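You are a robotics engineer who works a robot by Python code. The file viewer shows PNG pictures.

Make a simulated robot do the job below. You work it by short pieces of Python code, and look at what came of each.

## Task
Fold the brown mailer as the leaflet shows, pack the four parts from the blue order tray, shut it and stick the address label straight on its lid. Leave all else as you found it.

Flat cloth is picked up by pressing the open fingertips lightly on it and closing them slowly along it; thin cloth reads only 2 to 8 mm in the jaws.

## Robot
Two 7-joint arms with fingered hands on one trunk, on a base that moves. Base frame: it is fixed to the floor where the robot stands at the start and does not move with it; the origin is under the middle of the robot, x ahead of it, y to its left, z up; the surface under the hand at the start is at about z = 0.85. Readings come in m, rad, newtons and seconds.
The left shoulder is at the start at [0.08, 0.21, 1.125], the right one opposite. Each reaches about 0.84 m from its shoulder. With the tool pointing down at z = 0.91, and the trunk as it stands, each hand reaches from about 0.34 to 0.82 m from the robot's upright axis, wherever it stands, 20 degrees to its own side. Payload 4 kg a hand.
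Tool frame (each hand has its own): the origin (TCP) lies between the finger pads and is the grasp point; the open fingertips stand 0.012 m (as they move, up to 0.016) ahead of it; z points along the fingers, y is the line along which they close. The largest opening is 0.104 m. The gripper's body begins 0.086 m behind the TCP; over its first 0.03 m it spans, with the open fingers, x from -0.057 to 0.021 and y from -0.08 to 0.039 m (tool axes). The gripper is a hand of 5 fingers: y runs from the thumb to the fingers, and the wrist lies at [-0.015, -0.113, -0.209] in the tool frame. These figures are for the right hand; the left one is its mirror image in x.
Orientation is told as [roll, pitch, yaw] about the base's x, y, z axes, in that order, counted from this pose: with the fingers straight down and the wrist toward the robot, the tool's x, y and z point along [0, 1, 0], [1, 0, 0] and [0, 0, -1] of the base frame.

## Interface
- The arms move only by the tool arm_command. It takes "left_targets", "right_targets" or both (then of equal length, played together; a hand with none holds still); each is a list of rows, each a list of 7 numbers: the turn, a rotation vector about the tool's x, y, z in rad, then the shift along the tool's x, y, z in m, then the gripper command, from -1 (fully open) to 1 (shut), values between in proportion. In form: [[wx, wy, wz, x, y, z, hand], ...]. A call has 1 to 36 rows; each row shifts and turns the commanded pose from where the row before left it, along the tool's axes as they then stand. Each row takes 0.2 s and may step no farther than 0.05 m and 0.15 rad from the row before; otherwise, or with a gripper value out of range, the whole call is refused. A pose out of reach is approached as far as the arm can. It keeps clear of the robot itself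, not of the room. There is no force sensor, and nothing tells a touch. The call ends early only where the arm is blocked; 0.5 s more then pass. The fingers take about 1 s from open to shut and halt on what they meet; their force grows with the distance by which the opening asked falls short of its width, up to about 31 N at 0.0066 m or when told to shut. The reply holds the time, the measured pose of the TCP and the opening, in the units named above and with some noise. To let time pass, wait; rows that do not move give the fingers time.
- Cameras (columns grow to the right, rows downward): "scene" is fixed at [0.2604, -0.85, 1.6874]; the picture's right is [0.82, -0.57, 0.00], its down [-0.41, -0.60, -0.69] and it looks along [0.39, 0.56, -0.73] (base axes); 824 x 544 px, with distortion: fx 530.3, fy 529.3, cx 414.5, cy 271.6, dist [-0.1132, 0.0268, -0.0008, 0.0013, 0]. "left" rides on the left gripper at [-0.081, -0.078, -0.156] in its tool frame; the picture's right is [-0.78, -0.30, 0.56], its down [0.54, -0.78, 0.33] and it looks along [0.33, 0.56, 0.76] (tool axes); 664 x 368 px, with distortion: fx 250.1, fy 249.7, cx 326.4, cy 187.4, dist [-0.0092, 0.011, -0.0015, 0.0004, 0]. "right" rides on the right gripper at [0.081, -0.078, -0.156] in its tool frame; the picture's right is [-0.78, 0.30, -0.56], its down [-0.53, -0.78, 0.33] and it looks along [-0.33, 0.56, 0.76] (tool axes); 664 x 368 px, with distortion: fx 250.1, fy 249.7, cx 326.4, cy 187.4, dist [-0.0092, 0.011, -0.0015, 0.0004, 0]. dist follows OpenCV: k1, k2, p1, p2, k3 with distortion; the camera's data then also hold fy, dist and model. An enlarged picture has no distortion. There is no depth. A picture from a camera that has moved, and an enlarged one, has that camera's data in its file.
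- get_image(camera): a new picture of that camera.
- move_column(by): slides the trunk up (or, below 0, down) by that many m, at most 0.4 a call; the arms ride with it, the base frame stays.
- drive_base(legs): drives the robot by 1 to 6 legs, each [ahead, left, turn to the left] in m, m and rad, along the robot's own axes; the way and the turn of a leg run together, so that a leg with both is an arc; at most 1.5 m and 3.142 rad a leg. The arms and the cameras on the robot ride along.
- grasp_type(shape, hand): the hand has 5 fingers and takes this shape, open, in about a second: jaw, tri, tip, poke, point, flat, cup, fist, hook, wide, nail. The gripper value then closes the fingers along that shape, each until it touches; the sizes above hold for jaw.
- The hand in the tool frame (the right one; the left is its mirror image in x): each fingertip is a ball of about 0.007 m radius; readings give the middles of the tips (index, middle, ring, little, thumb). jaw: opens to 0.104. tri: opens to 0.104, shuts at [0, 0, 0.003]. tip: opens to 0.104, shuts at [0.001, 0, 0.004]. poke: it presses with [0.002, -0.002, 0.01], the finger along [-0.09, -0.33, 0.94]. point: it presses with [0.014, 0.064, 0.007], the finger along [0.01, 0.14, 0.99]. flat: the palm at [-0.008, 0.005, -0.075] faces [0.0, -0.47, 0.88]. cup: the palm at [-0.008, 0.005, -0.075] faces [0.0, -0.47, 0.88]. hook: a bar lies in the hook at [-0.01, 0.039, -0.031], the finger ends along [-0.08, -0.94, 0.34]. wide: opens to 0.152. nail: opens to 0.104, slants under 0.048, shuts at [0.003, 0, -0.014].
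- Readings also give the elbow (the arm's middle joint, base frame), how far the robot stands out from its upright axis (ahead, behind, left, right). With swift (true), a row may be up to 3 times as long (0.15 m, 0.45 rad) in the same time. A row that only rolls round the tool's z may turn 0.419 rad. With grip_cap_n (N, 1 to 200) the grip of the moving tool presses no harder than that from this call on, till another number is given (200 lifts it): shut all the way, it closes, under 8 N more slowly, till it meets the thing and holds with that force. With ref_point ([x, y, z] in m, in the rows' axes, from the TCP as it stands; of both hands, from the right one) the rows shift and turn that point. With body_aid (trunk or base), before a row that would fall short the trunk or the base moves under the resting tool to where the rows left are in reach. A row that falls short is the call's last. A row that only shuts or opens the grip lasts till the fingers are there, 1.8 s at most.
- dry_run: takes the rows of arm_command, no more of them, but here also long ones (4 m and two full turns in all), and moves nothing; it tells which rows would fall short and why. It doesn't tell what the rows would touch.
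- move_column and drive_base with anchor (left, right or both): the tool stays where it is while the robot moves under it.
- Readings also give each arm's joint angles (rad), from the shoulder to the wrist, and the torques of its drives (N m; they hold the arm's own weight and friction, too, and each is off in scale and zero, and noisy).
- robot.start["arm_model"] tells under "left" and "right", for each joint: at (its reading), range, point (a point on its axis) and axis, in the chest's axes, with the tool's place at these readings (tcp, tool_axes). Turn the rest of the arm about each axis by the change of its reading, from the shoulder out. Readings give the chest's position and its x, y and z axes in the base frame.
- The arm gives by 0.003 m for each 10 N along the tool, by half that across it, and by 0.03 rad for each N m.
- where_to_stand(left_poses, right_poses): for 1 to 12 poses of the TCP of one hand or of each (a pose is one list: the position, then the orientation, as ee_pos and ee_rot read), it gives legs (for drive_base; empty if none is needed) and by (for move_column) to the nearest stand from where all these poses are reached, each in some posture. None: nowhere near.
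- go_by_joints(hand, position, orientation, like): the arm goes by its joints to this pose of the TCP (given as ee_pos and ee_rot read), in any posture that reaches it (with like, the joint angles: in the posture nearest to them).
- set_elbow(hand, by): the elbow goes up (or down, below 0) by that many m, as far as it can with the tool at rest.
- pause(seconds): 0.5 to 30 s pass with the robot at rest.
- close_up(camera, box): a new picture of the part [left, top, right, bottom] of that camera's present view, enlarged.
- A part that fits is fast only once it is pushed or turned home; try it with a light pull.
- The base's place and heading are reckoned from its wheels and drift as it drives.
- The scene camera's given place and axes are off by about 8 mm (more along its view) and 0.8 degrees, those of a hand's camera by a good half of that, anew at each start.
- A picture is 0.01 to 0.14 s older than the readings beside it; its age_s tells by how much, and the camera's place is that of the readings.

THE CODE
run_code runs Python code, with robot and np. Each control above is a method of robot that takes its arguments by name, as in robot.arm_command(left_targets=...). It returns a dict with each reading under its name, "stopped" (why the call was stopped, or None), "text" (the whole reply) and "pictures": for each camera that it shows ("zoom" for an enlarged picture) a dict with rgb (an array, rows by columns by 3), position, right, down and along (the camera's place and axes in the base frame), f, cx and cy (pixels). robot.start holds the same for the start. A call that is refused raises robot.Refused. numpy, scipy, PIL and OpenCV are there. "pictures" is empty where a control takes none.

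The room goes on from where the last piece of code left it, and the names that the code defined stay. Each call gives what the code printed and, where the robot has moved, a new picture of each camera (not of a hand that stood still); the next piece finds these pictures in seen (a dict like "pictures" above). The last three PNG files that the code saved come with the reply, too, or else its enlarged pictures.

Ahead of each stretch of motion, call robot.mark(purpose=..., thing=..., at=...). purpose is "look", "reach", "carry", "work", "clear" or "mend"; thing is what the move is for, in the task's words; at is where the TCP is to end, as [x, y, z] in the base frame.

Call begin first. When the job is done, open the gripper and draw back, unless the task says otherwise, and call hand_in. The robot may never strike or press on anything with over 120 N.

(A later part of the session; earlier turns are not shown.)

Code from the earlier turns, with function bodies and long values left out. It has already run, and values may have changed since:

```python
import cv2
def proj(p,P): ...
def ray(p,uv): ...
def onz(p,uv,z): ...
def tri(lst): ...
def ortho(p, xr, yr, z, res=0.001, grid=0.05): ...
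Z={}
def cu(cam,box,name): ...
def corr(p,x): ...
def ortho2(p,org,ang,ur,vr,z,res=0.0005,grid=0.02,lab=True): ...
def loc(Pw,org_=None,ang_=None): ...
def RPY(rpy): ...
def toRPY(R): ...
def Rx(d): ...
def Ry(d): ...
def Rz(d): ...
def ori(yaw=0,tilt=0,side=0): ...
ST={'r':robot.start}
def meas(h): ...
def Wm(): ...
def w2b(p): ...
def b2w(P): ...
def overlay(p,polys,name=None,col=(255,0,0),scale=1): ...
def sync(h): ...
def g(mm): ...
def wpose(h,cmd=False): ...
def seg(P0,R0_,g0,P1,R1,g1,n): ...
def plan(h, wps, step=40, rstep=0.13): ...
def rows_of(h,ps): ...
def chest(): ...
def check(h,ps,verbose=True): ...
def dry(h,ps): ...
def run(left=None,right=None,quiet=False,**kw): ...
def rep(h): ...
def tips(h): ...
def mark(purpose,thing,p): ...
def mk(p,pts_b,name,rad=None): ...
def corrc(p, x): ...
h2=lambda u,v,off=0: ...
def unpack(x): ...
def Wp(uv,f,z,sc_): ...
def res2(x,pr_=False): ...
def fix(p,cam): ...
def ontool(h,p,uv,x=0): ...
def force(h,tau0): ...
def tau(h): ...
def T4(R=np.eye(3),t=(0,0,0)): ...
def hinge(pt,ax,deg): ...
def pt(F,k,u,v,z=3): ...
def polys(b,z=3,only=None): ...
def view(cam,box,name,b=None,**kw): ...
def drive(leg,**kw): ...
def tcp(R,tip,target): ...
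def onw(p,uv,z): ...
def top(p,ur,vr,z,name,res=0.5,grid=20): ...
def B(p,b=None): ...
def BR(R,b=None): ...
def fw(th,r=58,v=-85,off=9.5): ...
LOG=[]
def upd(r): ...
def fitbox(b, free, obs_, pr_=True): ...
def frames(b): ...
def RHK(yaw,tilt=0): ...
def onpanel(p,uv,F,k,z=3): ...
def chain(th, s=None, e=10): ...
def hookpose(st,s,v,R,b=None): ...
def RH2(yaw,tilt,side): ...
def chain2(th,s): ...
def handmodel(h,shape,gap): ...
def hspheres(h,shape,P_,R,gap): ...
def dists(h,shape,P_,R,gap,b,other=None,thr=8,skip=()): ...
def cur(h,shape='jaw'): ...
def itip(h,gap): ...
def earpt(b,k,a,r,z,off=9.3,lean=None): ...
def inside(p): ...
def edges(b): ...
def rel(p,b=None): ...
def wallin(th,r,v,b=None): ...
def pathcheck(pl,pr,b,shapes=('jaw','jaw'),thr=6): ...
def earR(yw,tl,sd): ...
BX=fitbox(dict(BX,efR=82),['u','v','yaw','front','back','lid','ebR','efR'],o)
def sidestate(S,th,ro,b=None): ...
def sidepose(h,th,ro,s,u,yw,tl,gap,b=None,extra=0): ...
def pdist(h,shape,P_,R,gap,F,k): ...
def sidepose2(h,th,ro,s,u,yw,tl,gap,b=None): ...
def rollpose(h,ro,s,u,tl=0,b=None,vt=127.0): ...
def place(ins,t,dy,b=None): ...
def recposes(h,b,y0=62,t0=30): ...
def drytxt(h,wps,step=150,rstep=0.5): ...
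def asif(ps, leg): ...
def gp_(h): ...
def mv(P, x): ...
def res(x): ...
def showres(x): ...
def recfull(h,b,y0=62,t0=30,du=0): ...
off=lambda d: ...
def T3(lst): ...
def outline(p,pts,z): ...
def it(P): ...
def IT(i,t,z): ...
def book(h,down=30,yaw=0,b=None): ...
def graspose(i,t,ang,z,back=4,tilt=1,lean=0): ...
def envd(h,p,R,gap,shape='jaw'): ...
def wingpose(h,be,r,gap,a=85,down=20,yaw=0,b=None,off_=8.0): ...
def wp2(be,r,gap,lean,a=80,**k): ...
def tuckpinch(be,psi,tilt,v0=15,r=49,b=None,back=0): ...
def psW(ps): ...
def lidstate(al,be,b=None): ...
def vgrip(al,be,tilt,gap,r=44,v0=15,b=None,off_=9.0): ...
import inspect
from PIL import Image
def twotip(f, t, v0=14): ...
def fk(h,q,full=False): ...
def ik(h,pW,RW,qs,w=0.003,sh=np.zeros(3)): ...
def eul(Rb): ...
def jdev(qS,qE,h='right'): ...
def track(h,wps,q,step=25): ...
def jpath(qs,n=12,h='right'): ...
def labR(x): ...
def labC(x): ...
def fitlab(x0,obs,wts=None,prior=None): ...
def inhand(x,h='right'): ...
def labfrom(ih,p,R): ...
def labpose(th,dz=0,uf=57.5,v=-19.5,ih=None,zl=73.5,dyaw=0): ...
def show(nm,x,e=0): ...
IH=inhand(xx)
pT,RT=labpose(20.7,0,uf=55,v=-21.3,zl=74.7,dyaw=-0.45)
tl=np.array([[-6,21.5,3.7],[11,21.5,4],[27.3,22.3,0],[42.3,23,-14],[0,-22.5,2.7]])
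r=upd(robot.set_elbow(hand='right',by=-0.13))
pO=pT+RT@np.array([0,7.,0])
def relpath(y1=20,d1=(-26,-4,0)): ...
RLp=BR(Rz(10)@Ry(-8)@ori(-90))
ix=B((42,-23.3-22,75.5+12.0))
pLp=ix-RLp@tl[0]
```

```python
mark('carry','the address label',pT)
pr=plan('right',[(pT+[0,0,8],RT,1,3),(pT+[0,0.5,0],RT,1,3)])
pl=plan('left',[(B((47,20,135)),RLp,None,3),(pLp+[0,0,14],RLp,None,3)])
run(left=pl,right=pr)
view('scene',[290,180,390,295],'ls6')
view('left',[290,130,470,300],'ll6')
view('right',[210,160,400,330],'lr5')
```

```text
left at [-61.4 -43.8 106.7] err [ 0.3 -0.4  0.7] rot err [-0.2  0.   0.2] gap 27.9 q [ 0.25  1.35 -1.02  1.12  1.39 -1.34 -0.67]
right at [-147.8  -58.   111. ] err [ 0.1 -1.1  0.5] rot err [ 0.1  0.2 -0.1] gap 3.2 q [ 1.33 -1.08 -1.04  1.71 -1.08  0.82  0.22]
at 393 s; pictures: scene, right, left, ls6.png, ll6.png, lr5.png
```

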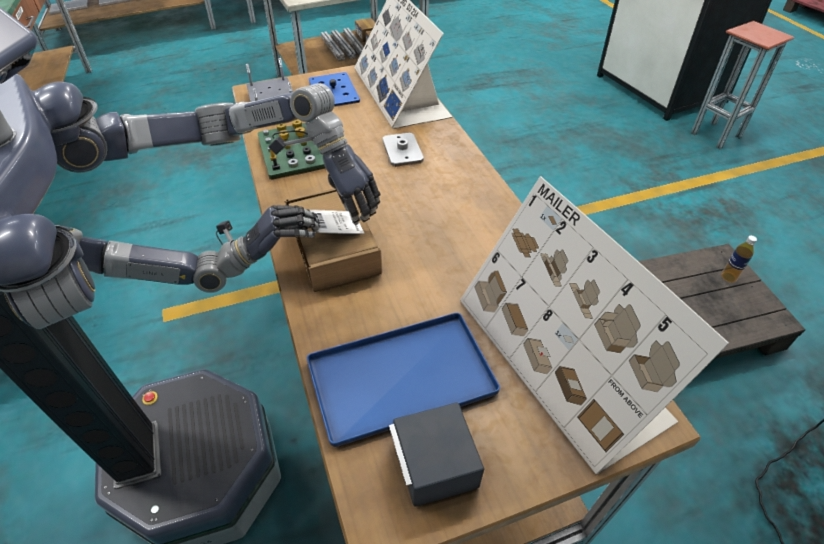

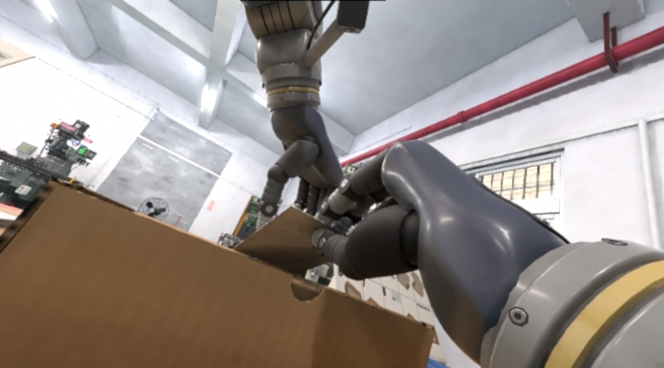

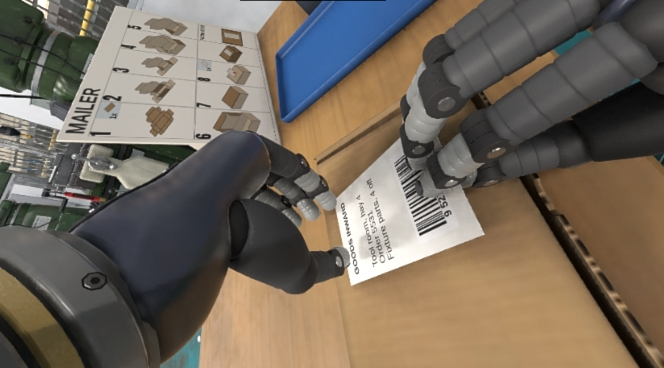

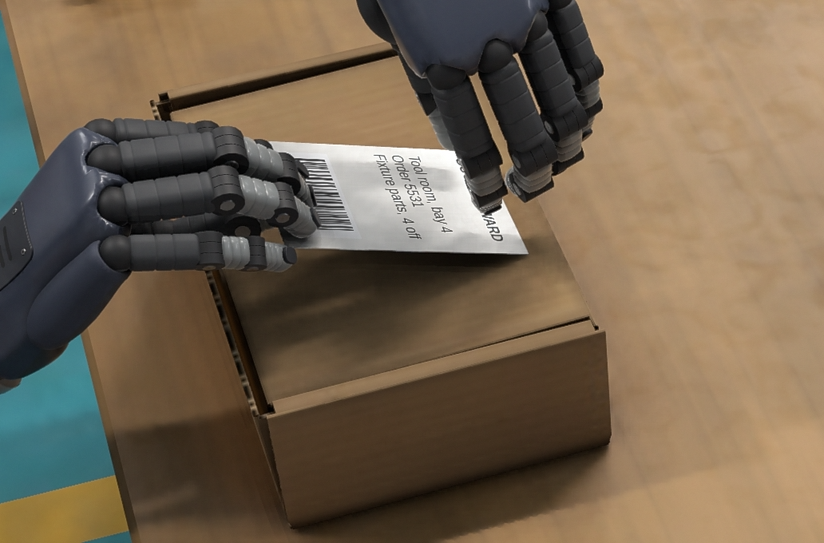

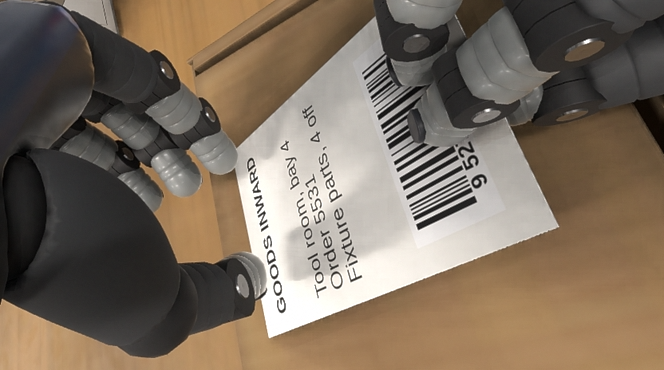

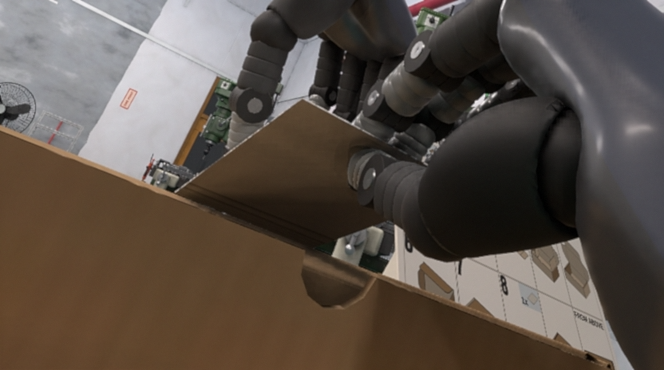

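```python
oS=[(Z['ls6'],(528,254),'fR'),(Z['ls6'],(285,143),'nL','fL'),(Z['ls6'],(450,150),'nL','fL'),(Z['ls6'],(305,249),'nR','fR'),(Z['ls6'],(504,208),'fL','fR')]
oL=[(Z['ll6'],(270,338),'fL'),(Z['ll6'],(235,150),'fR'),(Z['ll6'],(559,227),'nL'),(Z['ll6'],(373,17),'nR','fR'),(Z['ll6'],(510,125),'nL','nR')]
oR=[(Z['lr5'],(305,98),'nL'),(Z['lr5'],(174,193),'fL'),(Z['lr5'],(370,133),'nL','nR'),(Z['lr5'],(388,222),'nR','fR')]
p,R=wpose('right'); x0=labfrom(IH,p,R); show('pred',x0)
for nm,o in [('L',oL),('SL',oS+oL),('all',oS+oL+oR)]:
    xx,e=fitlab(x0,o); show(nm,xx,e)
print('sRback',np.round(rel(T3([(Z['ls6'],(605,331)),(Z['ll6'],(189,61))])[0]),1))
print('left tips',[np.round(rel(t),1).tolist() for t in tips('left')])
top(Z['ll6'],(-140,-20),(-170,10),75,'tp') if False else None
view('left',[300,140,400,368],'ll8')
```

```text
pred [  1.5 -21.6  95.2] [-0.5 20.9  0.1] 0 {'nL': [-51.5, 17.0, 115.7], 'fL': [55.3, 16.0, 74.9], 'fR': [54.5, -60.1, 74.8], 'nR': [-52.2, -59.2, 115.5]}
L [ -0.1 -21.9  96. ] [ 0.  21.5  1.2] 0.11 {'nL': [-53.0, 16.2, 117.7], 'fL': [53.4, 16.2, 75.9], 'fR': [52.8, -60.0, 74.4], 'nR': [-53.5, -60.0, 116.2]}
SL [  1.5 -21.7  95.8] [ 0.4 20.4  0.4] 1.11 {'nL': [-52.3, 16.0, 116.0], 'fL': [54.8, 16.8, 76.2], 'fR': [55.2, -59.4, 75.7], 'nR': [-51.9, -60.2, 115.4]}
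all [  1.8 -22.6  94.4] [ 0.5 20.   0.4] 1.4 {'nL': [-52.2, 14.9, 114.2], 'fL': [55.2, 16.0, 75.1], 'fR': [55.8, -60.2, 74.6], 'nR': [-51.7, -61.3, 113.6]}
sRback [  72.8 -118.3   73.6]
left tips [[43.1, -45.9, 101.8], [59.0, -43.6, 104.1], [75.4, -41.9, 110.2], [87.2, -40.3, 124.8], [39.8, -1.8, 103.9]]
at 393 s; pictures: ll8.png
```

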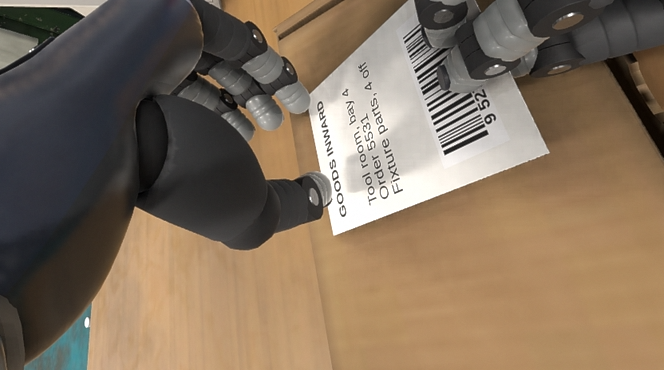

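```python
def edgefit(pic,a,b,half=6,n=40):
    im=pic['rgb'].astype(float); im=cv2.GaussianBlur(im,(0,0),1.0); a=np.array(a,float); b=np.array(b,float); d=(b-a)/np.linalg.norm(b-a); nn=np.array([-d[1],d[0]]); P=[]
    from scipy.ndimage import map_coordinates
    s=np.arange(-half,half+.01,.25)
    for t in np.linspace(0,1,n):
        c=a+(b-a)*t; pr=0
        for k in (-2,0,2):
            xy=c+k*d+s[:,None]*nn; pr=pr+np.stack([map_coordinates(im[...,ch],[xy[:,1],xy[:,0]],order=1,mode='nearest') for ch in range(3)],1)
        gr=np.linalg.norm(np.gradient(pr,axis=0),axis=1); P.append((t,s[gr.argmax()]))
    P=np.array(P); k=np.ones(len(P),bool)
    for _ in range(4):
        co=np.polyfit(P[k,0],P[k,1],1); r=P[:,1]-np.polyval(co,P[:,0]); k=np.abs(r)<=max(0.6,1.5*np.median(np.abs(r))*1.48)
    return a+nn*np.polyval(co,0),b+nn*np.polyval(co,1),round(float(r[k].std()),2)
def edgeang(pic,a,b,z,**kw):
    A,B_,e=edgefit(pic,a,b,**kw); A=rel(onw(pic,A,z)); B_=rel(onw(pic,B_,z)); d=B_-A
    return np.round(A[:2],1).tolist(),np.round(B_[:2],1).tolist(),round(float((np.degrees(np.arctan2(d[1],d[0]))+45)%90-45),2),e
print('lid back',edgeang(Z['ll8'],(292,125),(332,365),75))
print('label far',edgeang(Z['ll8'],(312,125),(332,230),75.5,half=4))
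print('side R',edgeang(Z['ll6'],(200,52),(280,1),74,half=4))
```

```text
lid back ([68.9, -47.9], [69.9, 68.3], -0.53, 0.14)
label far ([54.2, -42.0], [54.5, 13.6], -0.25, 0.11)
side R ([62.1, -119.2], [13.8, -118.6], -0.64, 0.14)
at 393 s; pictures: none, as the robot has not moved
```

```python
pl0=wpose('left',True)[0]; pl1=pl0-[0,0,16.3]
mark('work','the address label',pl1)
run(left=plan('left',[(pl0-[0,0,12],None,None,2),(pl1,None,None,2)]))
print('left tips',[np.round(rel(t),1).tolist() for t in tips('left')]); rep('right')
view('scene',[290,180,390,295],'ls6')
view('left',[290,130,470,300],'ll6')
view('right',[210,160,400,330],'lr6')
```

```text
left at [-64.2 -43.9  93. ] err [-2.5 -0.5  3.3] rot err [-0.4 -0.2  0.3] gap 28.7 q [ 0.26  1.32 -1.03  1.13  1.38 -1.32 -0.68]
left tips [[40.4, -45.6, 88.2], [56.3, -43.3, 90.5], [72.6, -41.5, 96.6], [84.4, -39.8, 111.3], [37.9, 0.0, 90.2]]
right at [-148.1  -58.   110.7] err [-0.2 -1.1  0.2] rot err [ 0.   0.2 -0.1] gap 3.2 q [ 1.33 -1.08 -1.04  1.71 -1.08  0.82  0.22]
at 394 s; pictures: scene, left, ls6.png, ll6.png, lr6.png
```

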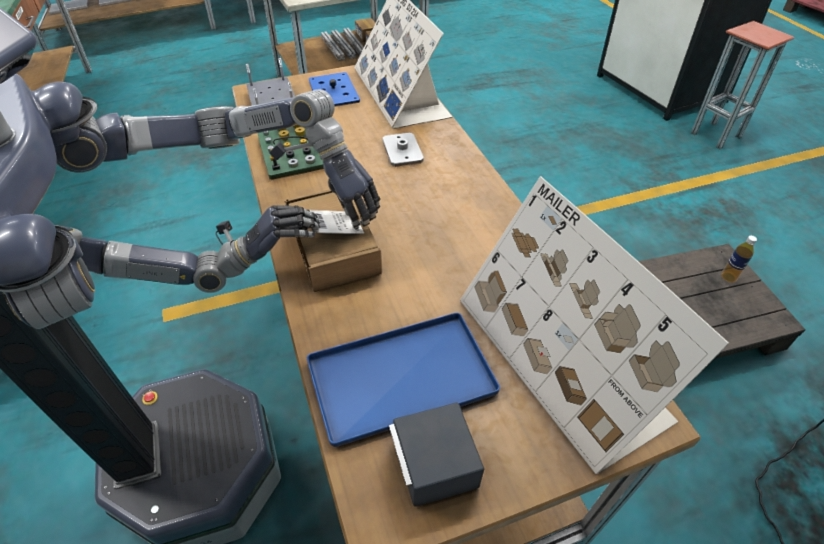

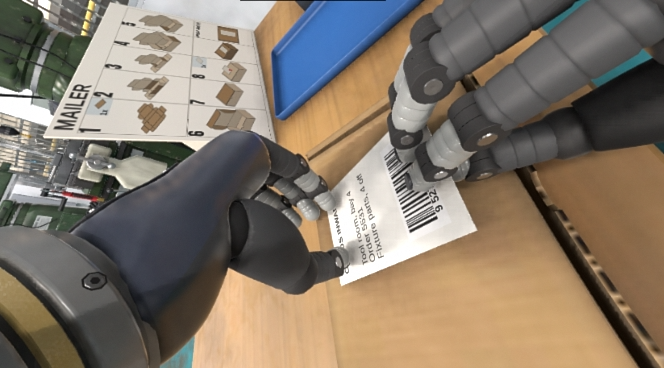

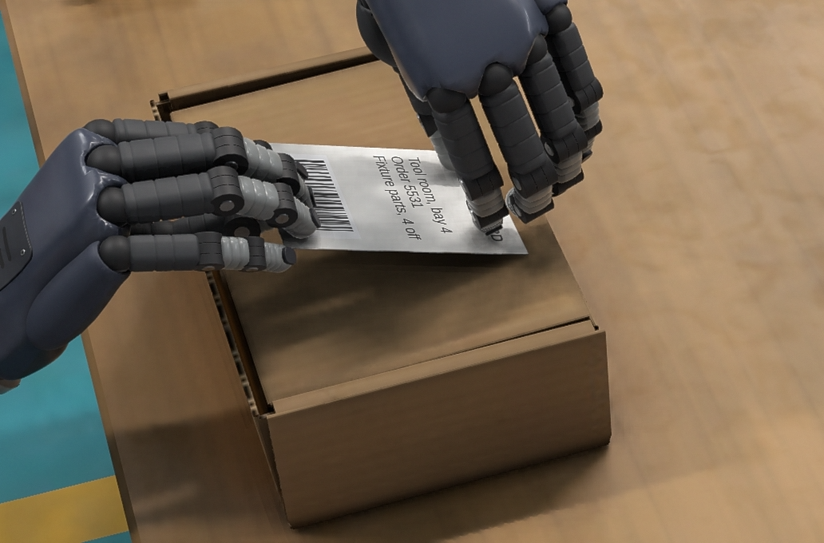

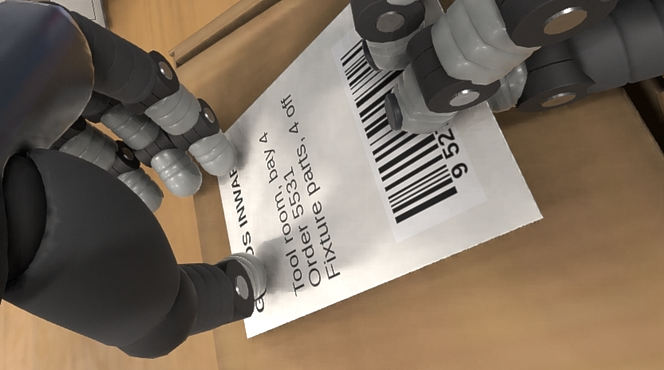

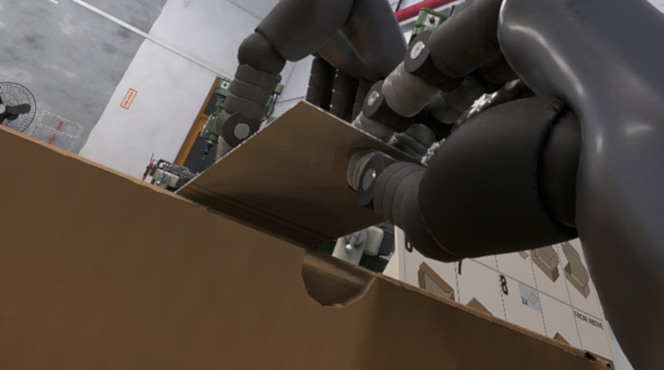

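```python
pTc,RTc=wpose('right',True)
pO=pTc+RTc@np.array([0,6.,0])
w=[(pO,RTc,g(14),3),(pO+off((-27,-2,-1)),Rz(23)@RTc,g(17),6)]
t=drytxt('right',w,step=6); print(t); assert 'every' in t
mark('clear','the address label',w[-1][0])
run(right=plan('right',w)); rep('left')
view('scene',[290,180,390,295],'ls6')
view('left',[290,110,490,300],'ll6')
```

```text
right dry: every row is in reach
right at [-173.7  -65.   115.9] err [-0.9 -1.2  0.5] rot err [ 0.1 -0.   0.1] gap 15.3 q [ 1.3  -0.89 -0.96  1.9  -1.53  0.96  1.01]
left at [-63.3 -44.8  90.7] err [-1.7 -1.3  1. ] rot err [-0.2  0.   0.2] gap 30.6 q [ 0.26  1.32 -1.05  1.13  1.39 -1.31 -0.68]
at 397 s; pictures: scene, right, left, ls6.png, ll6.png
```

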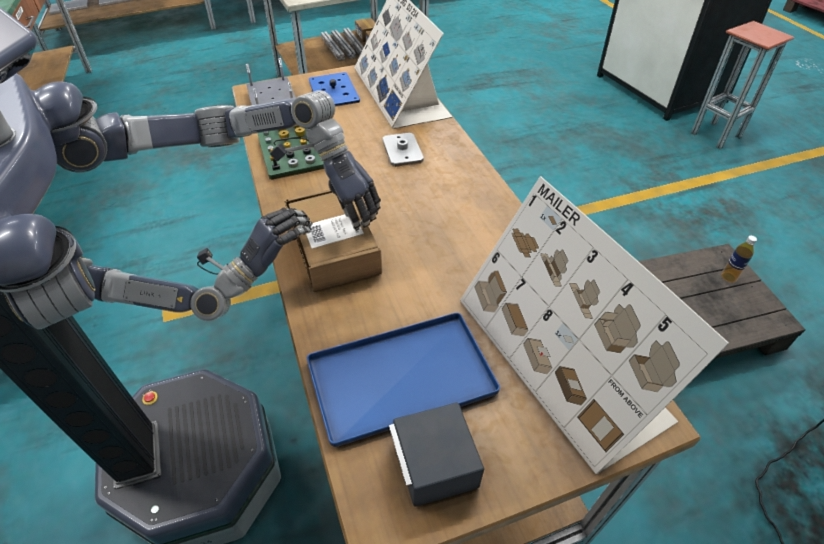

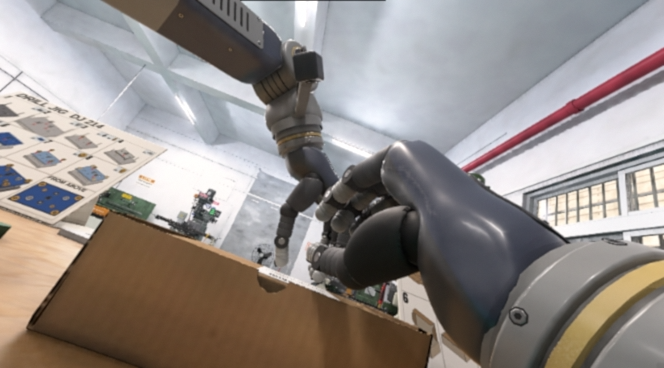

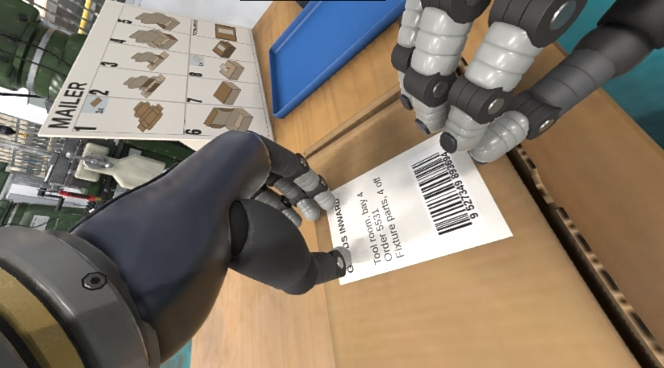

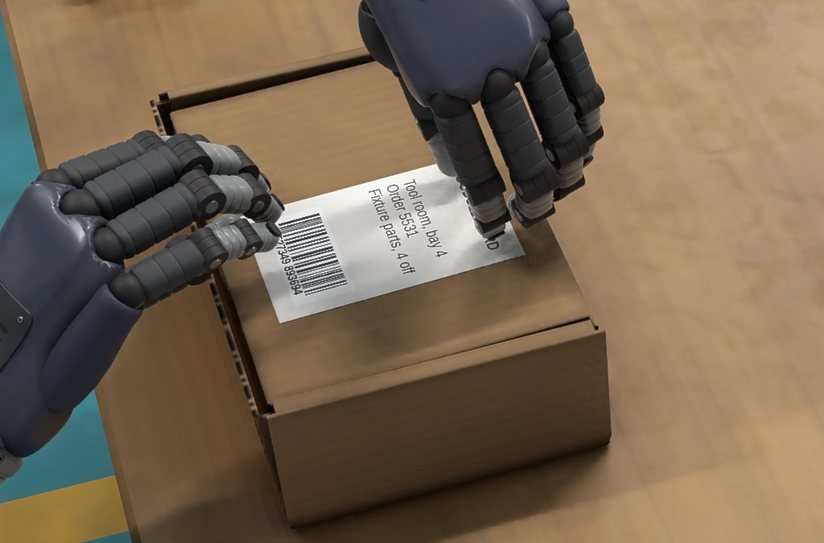

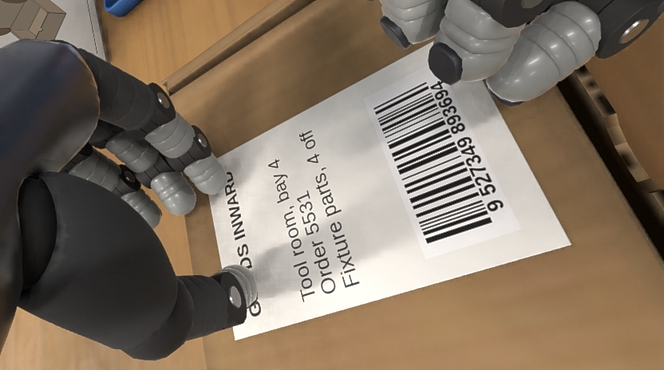

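```python
print('label left edge',edgeang(Z['ll6'],(245,337),(560,249),74.5,half=4))
print('label near edge',edgeang(Z['ll6'],(490,98),(568,239),73.5,half=4))
print('label right edge',edgeang(Z['ll6'],(228,154),(420,50),74.5,half=4))
print('lid back',edgeang(Z['ll6'],(201,330),(208,366),75,half=5,n=15))
print('side R',edgeang(Z['ll6'],(172,80),(295,2),74,half=4))
print('scene label right',edgeang(Z['ls6'],(285,322),(520,256),74,half=4))
print('scene label left',edgeang(Z['ls6'],(295,202),(430,166),74,half=4))
print('scene lid right',edgeang(Z['ls6'],(480,348),(585,319),74,half=3))
print('scene sR top',edgeang(Z['ls6'],(280,414),(595,333),74,half=3))
print('left tips',[np.round(rel(t),1).tolist() for t in tips('left')])
```

```text
label left edge ([46.9, 17.5], [-58.1, 17.7], -0.1, 0.08)
label near edge ([-60.6, -28.9], [-60.7, 16.1], 0.18, 0.09)
label right edge ([37.6, -57.3], [-48.6, -56.0], -0.88, 0.12)
lid back ([67.7, 10.4], [67.7, 24.0], -0.01, 0.08)
side R ([60.9, -108.5], [-12.6, -108.0], -0.41, 0.18)
scene label right ([-55.2, -60.7], [54.6, -56.8], 2.06, 0.12)
scene label left ([-31.9, 15.9], [33.6, 18.5], 2.28, 0.11)
scene lid right ([20.6, -107.4], [69.1, -107.5], -0.12, 0.1)
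scene sR top ([-70.5, -116.0], [70.5, -116.9], -0.37, 0.13)
left tips [[41.0, -46.5, 85.8], [56.9, -44.3, 88.1], [73.3, -42.5, 94.1], [85.1, -41.0, 108.8], [36.8, -0.7, 87.5]]
at 397 s; pictures: none, as the robot has not moved
```

```python
pr0,Rr0=wpose('right',True)
wr=[(pr0+off((-22,-70,25)),Rr0,g(45),3),(IT(10,-300,170),ori(15,65),-1,5)]
t=drytxt('right',wr,step=20); print(t); assert 'every' in t
for P_,R_,g_ in plan('right',wr):
    pw=b2w(P_); print(np.round(rel(pw)),dists('right','jaw',pw,Wm().T@R_,(1-g_)*52,lidstate(-1,90),other=cur('left'),thr=25))
pl1=wpose('left',True)[0]; pl2=pl1-[0,0,3]
mark('work','the address label',pl2)
run(left=plan('left',[(pl2,None,None,3)]),right=plan('right',wr))
print('left tips',[np.round(rel(t),1).tolist() for t in tips('left')])
view('scene',[290,180,390,295],'ls6')
view('left',[290,110,490,300],'ll6')
```

```text
right dry: every row is in reach
[-77. -48. 124.] {'front': ('thumb', 19), 'lid': ('thumb_tip', 24), 'tuck': ('thumb_tip', 24)}
[-84. -71. 132.] {}
[-91. -94. 140.] {}
[-100. -133.  146.] {}
[-109. -171.  152.] {}
[-117. -209.  158.] {}
[-126. -247.  164.] {}
[-135. -285.  170.] {}
left at [-61.7 -45.9  88.7] err [ 0.  -2.5  2. ] rot err [-0.2  0.   0.2] gap 29.9 q [ 0.26  1.32 -1.05  1.12  1.39 -1.3  -0.69]
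right at [-195.8 -333.6  168.7] err [-3.1 -1.5 -1.3] rot err [ 0.   0.1 -0.2] gap 101.1 q [ 1.52 -0.37 -0.58  2.36 -1.78  1.13  2.  ]
left tips [[42.5, -47.9, 83.8], [58.4, -45.7, 86.1], [74.7, -43.9, 92.1], [86.5, -42.4, 106.8], [39.4, -2.3, 86.1]]
at 400 s; pictures: scene, right, ls6.png, ll6.png
```

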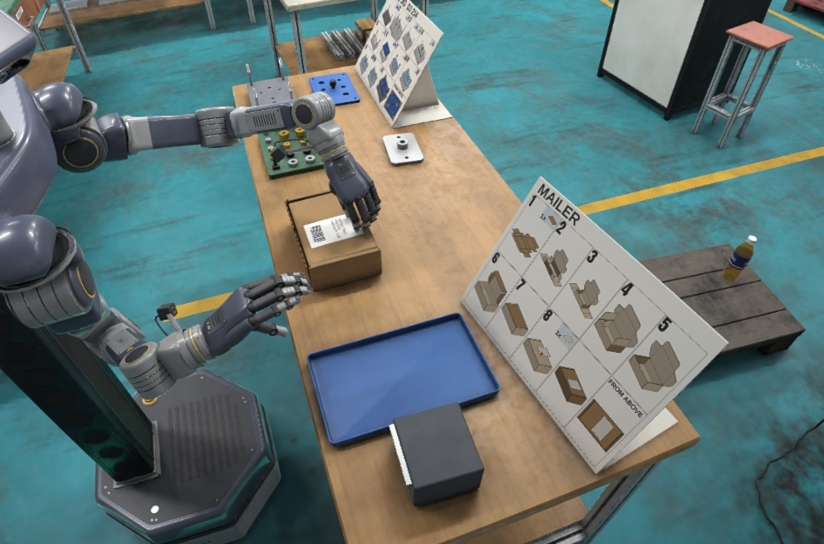

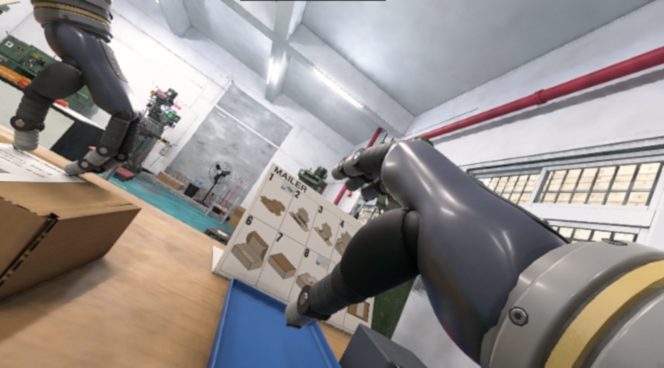

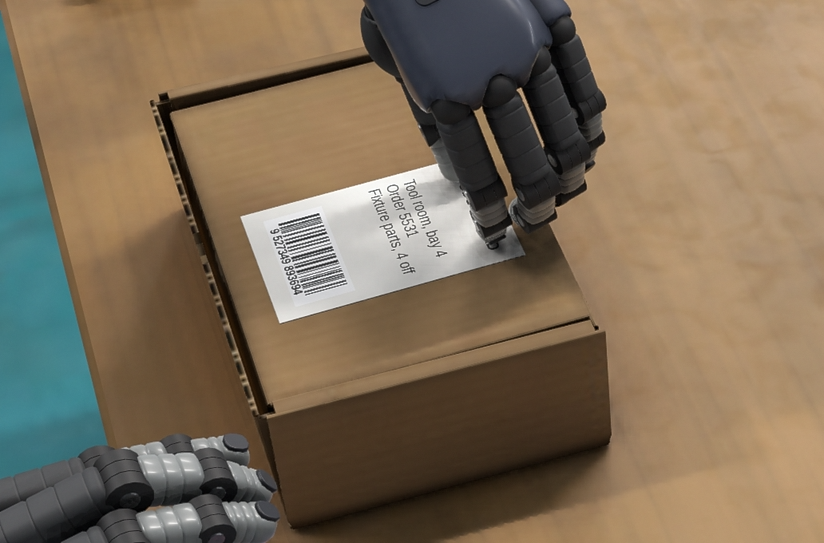

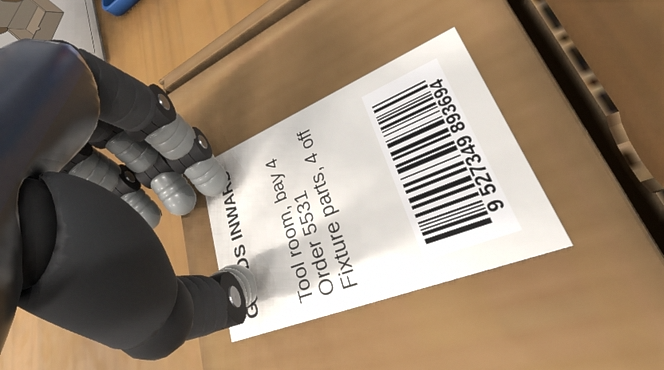

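```python
RLf=BR(Rx(-1.2)@ori(-90)); vL=-22.0
w=[(pl2-[0,0,2],None,None,2),(pl2+[0,0,9],None,None,2),(B((2,vL,96)),RLf,None,3),(B((-3,vL,88)),RLf,None,1),(B((-3,vL,82)),RLf,None,2),(None,None,None,1)]
t=drytxt('left',w,step=20); print(t); assert 'every' in t
mark('work','the address label',B((-3,vL,82)))
run(left=plan('left',w))
print('left tips',[np.round(rel(t),1).tolist() for t in tips('left')])
view('scene',[290,180,390,295],'ls7')
view('left',[290,110,490,300],'ll7')
```

```text
left dry: every row is in reach
left at [-109.5  -50.8   86.4] err [-1.7 -0.6  4.4] rot err [-0.1 -0.3  0.2] gap 30.6 q [ 0.27  1.28 -1.    1.13  1.52 -1.46 -0.8 ]
left tips [[-10.0, -44.2, 82.6], [6.3, -44.8, 82.8], [23.3, -45.8, 86.6], [37.1, -46.1, 99.5], [-4.8, 1.2, 83.2]]
at 402 s; pictures: scene, left, ls7.png, ll7.png
```

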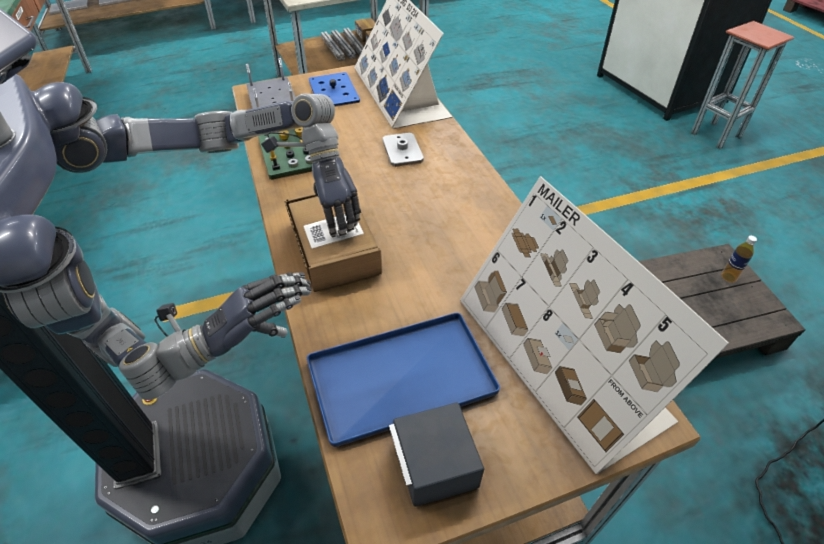

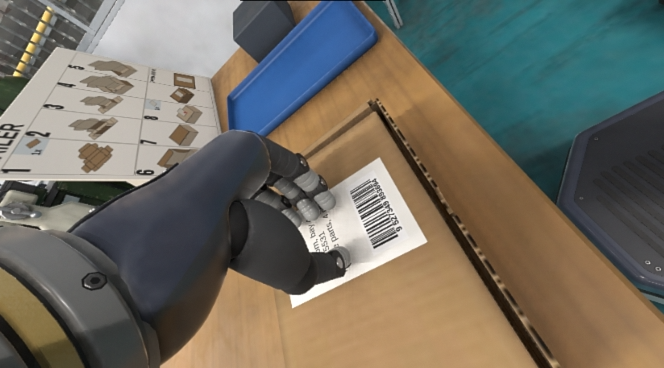

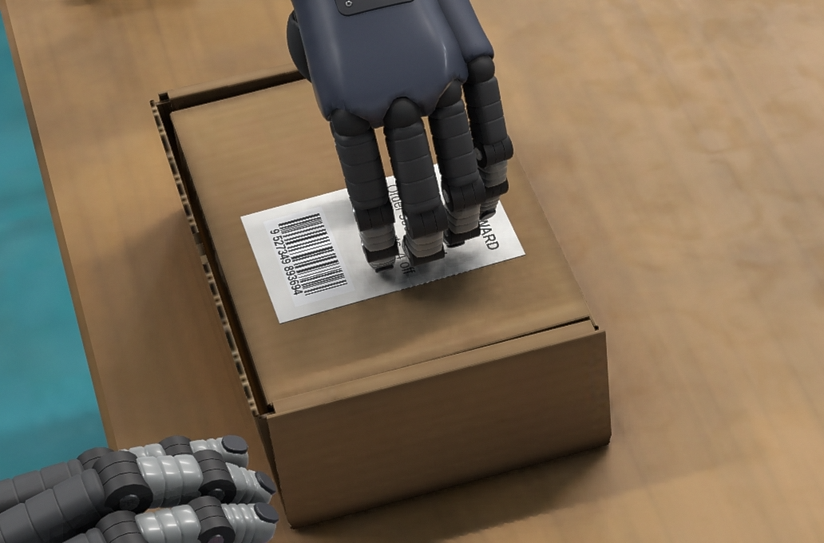

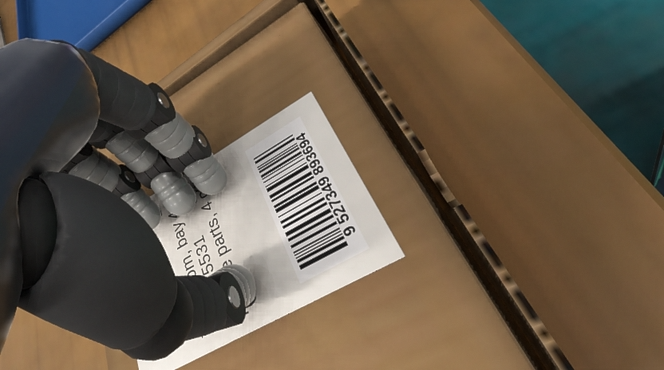

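```python
w=[(B((-11,vL,83.3)),RLf,None,3)]
mark('work','the address label',w[-1][0])
run(left=plan('left',w))
print('left tips',[np.round(rel(t),1).tolist() for t in tips('left')])
view('scene',[290,180,390,295],'ls8')
view('left',[290,110,490,300],'ll8')
a=Z['ls7']['rgb'].astype(int); b=Z['ls8']['rgb'].astype(int)
Image.fromarray(np.clip(128+2*(a-b),0,255).astype(np.uint8)).save('cd.png')
```

```text
left at [-115.5  -52.1   84.6] err [ 0.2 -0.5  1.3] rot err [ 0.  -0.2  0.3] gap 30.6 q [ 0.28  1.28 -1.02  1.17  1.53 -1.45 -0.78]
left tips [[-16.0, -44.5, 80.7], [0.2, -45.0, 80.9], [17.3, -46.0, 84.7], [31.0, -46.3, 97.7], [-10.5, -1.1, 81.1]]
at 403 s; pictures: scene, left, ls8.png, ll8.png, cd.png
```

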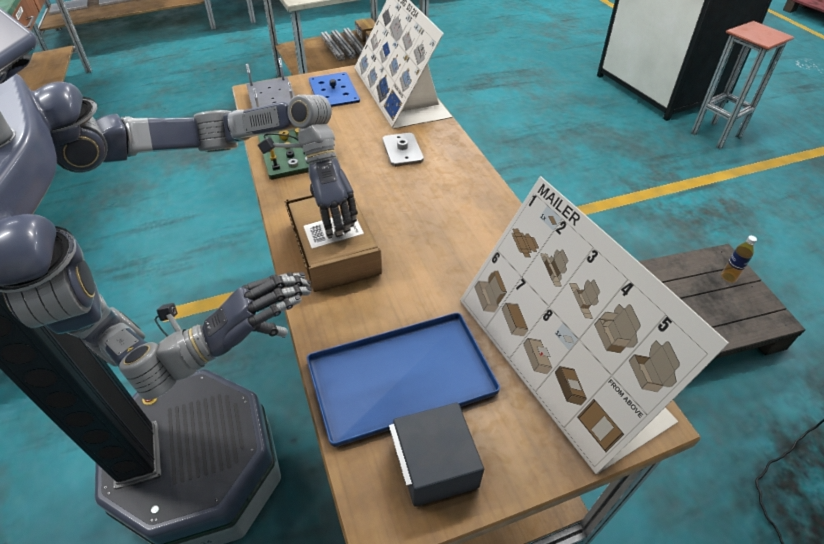

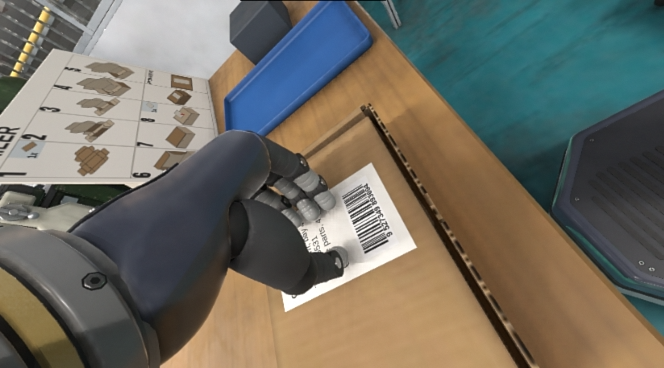

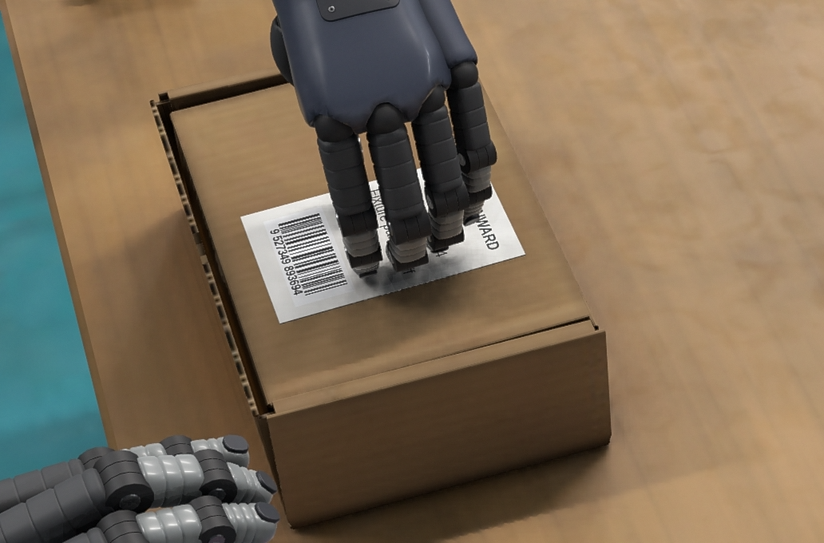

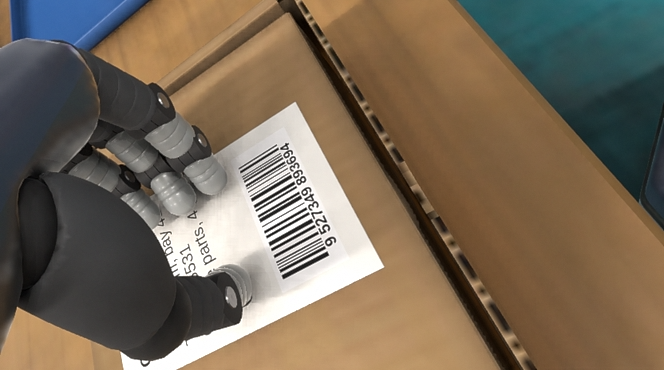

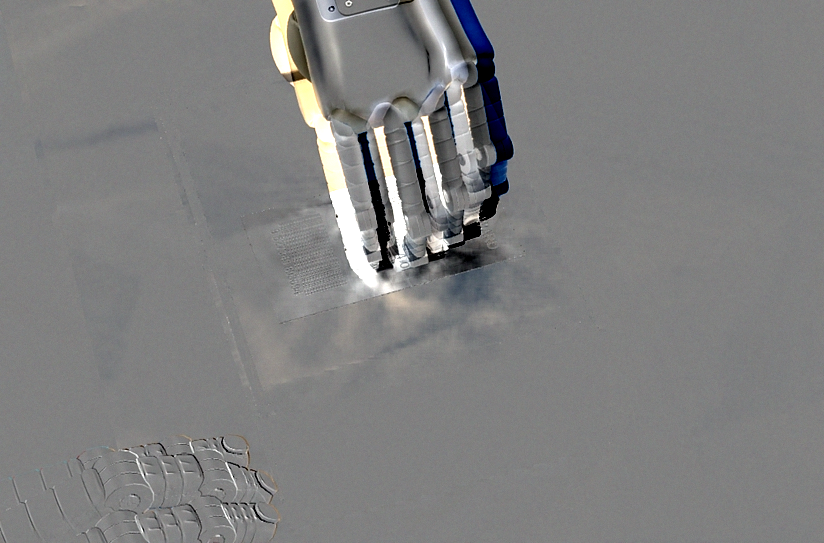

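```python
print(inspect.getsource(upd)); print(type(LOG),len(LOG))
def jac(h,q):
    P0,R0_=fk(h,q); J=np.zeros((3,7))
    for i in range(7):
        dq=np.array(q,float); dq[i]+=1e-4; J[:,i]=(fk(h,dq)[0]-P0)/1e-4
    return J
for r in LOG[-9:]:
    print(r['time'],np.round(rel(b2w(np.array(r['left_ee_pos']))),1),np.round(r['left_joint torques'],2))
print(np.round(jac('left',ST['r']['left_joint angles'])[2],3))
```

```text
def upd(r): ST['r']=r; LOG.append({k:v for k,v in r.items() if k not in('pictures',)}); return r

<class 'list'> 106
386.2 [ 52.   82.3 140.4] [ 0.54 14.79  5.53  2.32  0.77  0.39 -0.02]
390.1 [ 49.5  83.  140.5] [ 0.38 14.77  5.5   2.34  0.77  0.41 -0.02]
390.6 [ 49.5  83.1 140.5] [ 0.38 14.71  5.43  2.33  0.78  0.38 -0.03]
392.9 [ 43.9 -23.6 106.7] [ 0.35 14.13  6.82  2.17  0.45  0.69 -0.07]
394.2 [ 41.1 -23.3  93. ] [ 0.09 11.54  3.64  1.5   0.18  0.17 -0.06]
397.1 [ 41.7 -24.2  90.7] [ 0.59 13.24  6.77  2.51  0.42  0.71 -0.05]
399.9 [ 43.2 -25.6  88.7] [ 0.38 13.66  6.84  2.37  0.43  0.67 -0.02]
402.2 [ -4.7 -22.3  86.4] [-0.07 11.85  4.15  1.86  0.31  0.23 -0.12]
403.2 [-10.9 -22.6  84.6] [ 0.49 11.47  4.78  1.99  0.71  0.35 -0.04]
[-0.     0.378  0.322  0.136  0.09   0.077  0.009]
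at 403 s; pictures: none, as the robot has not moved
```

```python
w=[(B((-11,vL,79.8)),RLf,None,2),(None,None,None,1)]
mark('work','the address label',w[0][0])
run(left=plan('left',w))
print('left tips',[np.round(rel(t),1).tolist() for t in tips('left')],np.round(ST['r']['left_joint torques'],2))
view('scene',[290,180,390,295],'ls9')
view('right',[0,100,160,240],'lr9')
a=Z['ls8']['rgb'].astype(int); b=Z['ls9']['rgb'].astype(int)
Image.fromarray(np.clip(128+2*(a-b),0,255).astype(np.uint8)).save('cd.png')
```

```text
left at [-116.   -52.1   85.3] err [-0.3 -0.6  5.5] rot err [ 0.  -0.3  0.3] gap 28.7 q [ 0.28  1.28 -1.02  1.17  1.53 -1.45 -0.78]
left tips [[-16.6, -44.4, 81.4], [-0.4, -44.9, 81.6], [16.7, -46.0, 85.4], [30.5, -46.2, 98.4], [-10.9, 0.3, 82.0]] [-0.61  9.74  1.84  1.45  0.3  -0.14 -0.01]
at 404 s; pictures: scene, ls9.png, lr9.png, cd.png
```

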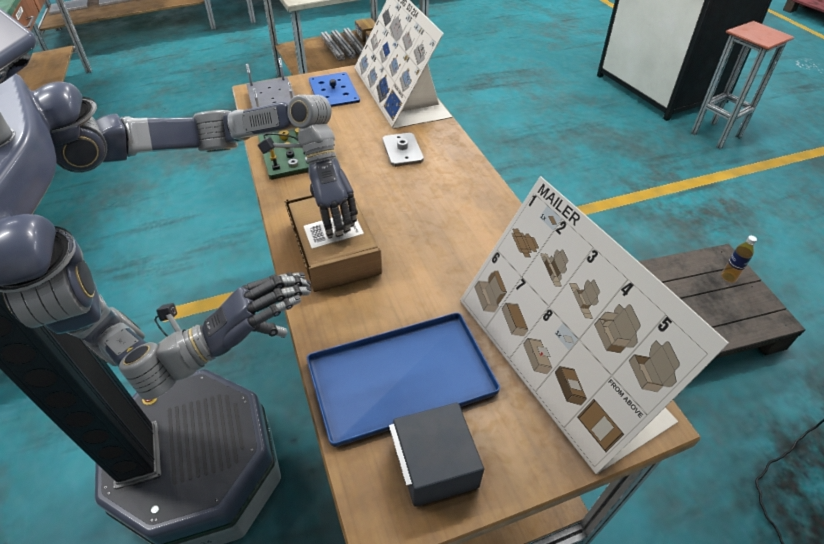

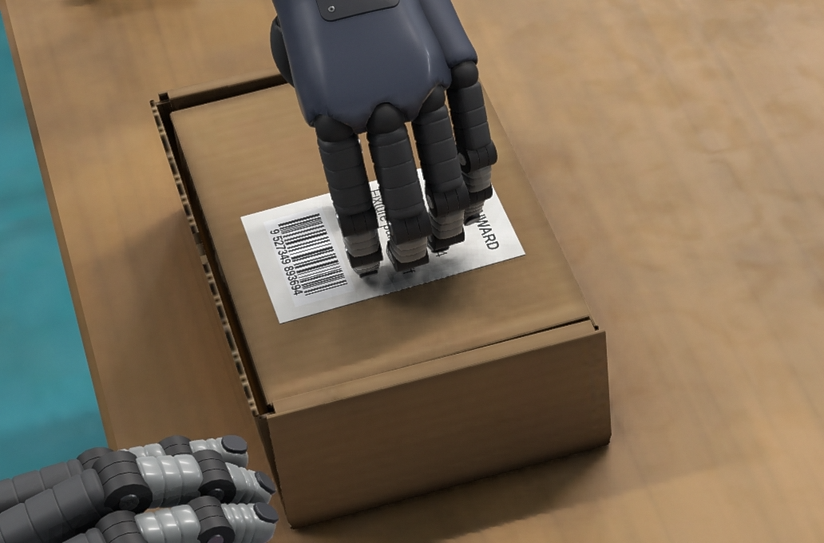

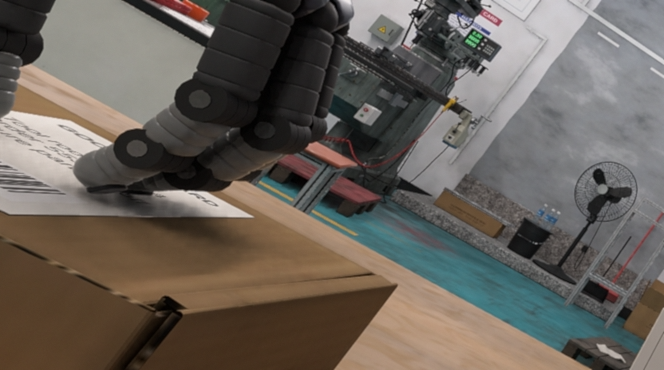

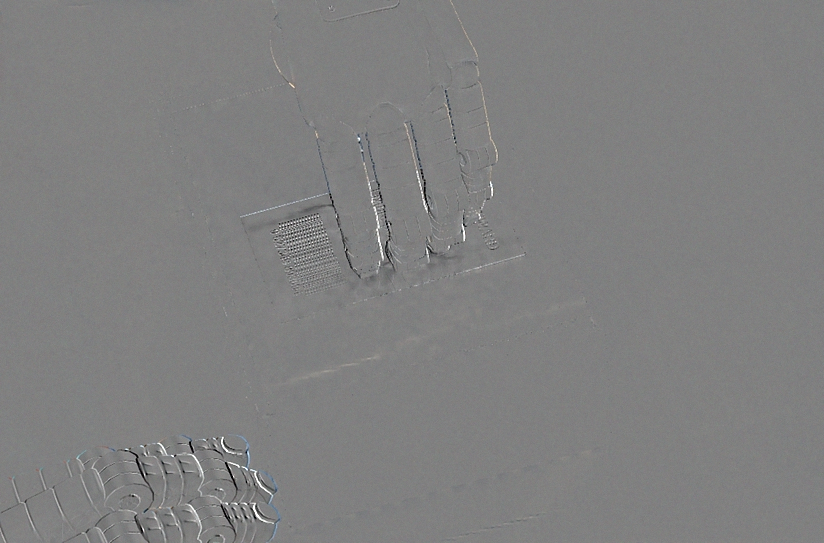

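```python
w=[(B((-45,vL,80.3)),RLf,None,5)]
mark('work','the address label',w[0][0])
run(left=plan('left',w))
print('left tips',[np.round(rel(t),1).tolist() for t in tips('left')],np.round(ST['r']['left_joint torques'],2))
view('scene',[290,180,390,295],'ls10')
view('right',[0,100,160,240],'lr9')
a=Z['ls9']['rgb'].astype(int); b=Z['ls10']['rgb'].astype(int)
Image.fromarray(np.clip(128+2*(a-b),0,255).astype(np.uint8)).save('cd.png')
```

```text
left at [-148.5  -58.1   85.1] err [ 0.7 -0.7  4.8] rot err [-0.1 -0.4  0.1] gap 28.7 q [ 0.34  1.23 -1.03  1.34  1.5  -1.45 -0.68]
left tips [[-49.7, -44.8, 81.3], [-33.5, -45.3, 81.5], [-16.4, -46.4, 85.3], [-2.7, -46.7, 98.3], [-46.2, -0.3, 80.1]] [0.75 9.19 3.35 2.02 0.36 0.01 0.04]
at 405 s; pictures: scene, left, ls10.png, lr9.png, cd.png
```

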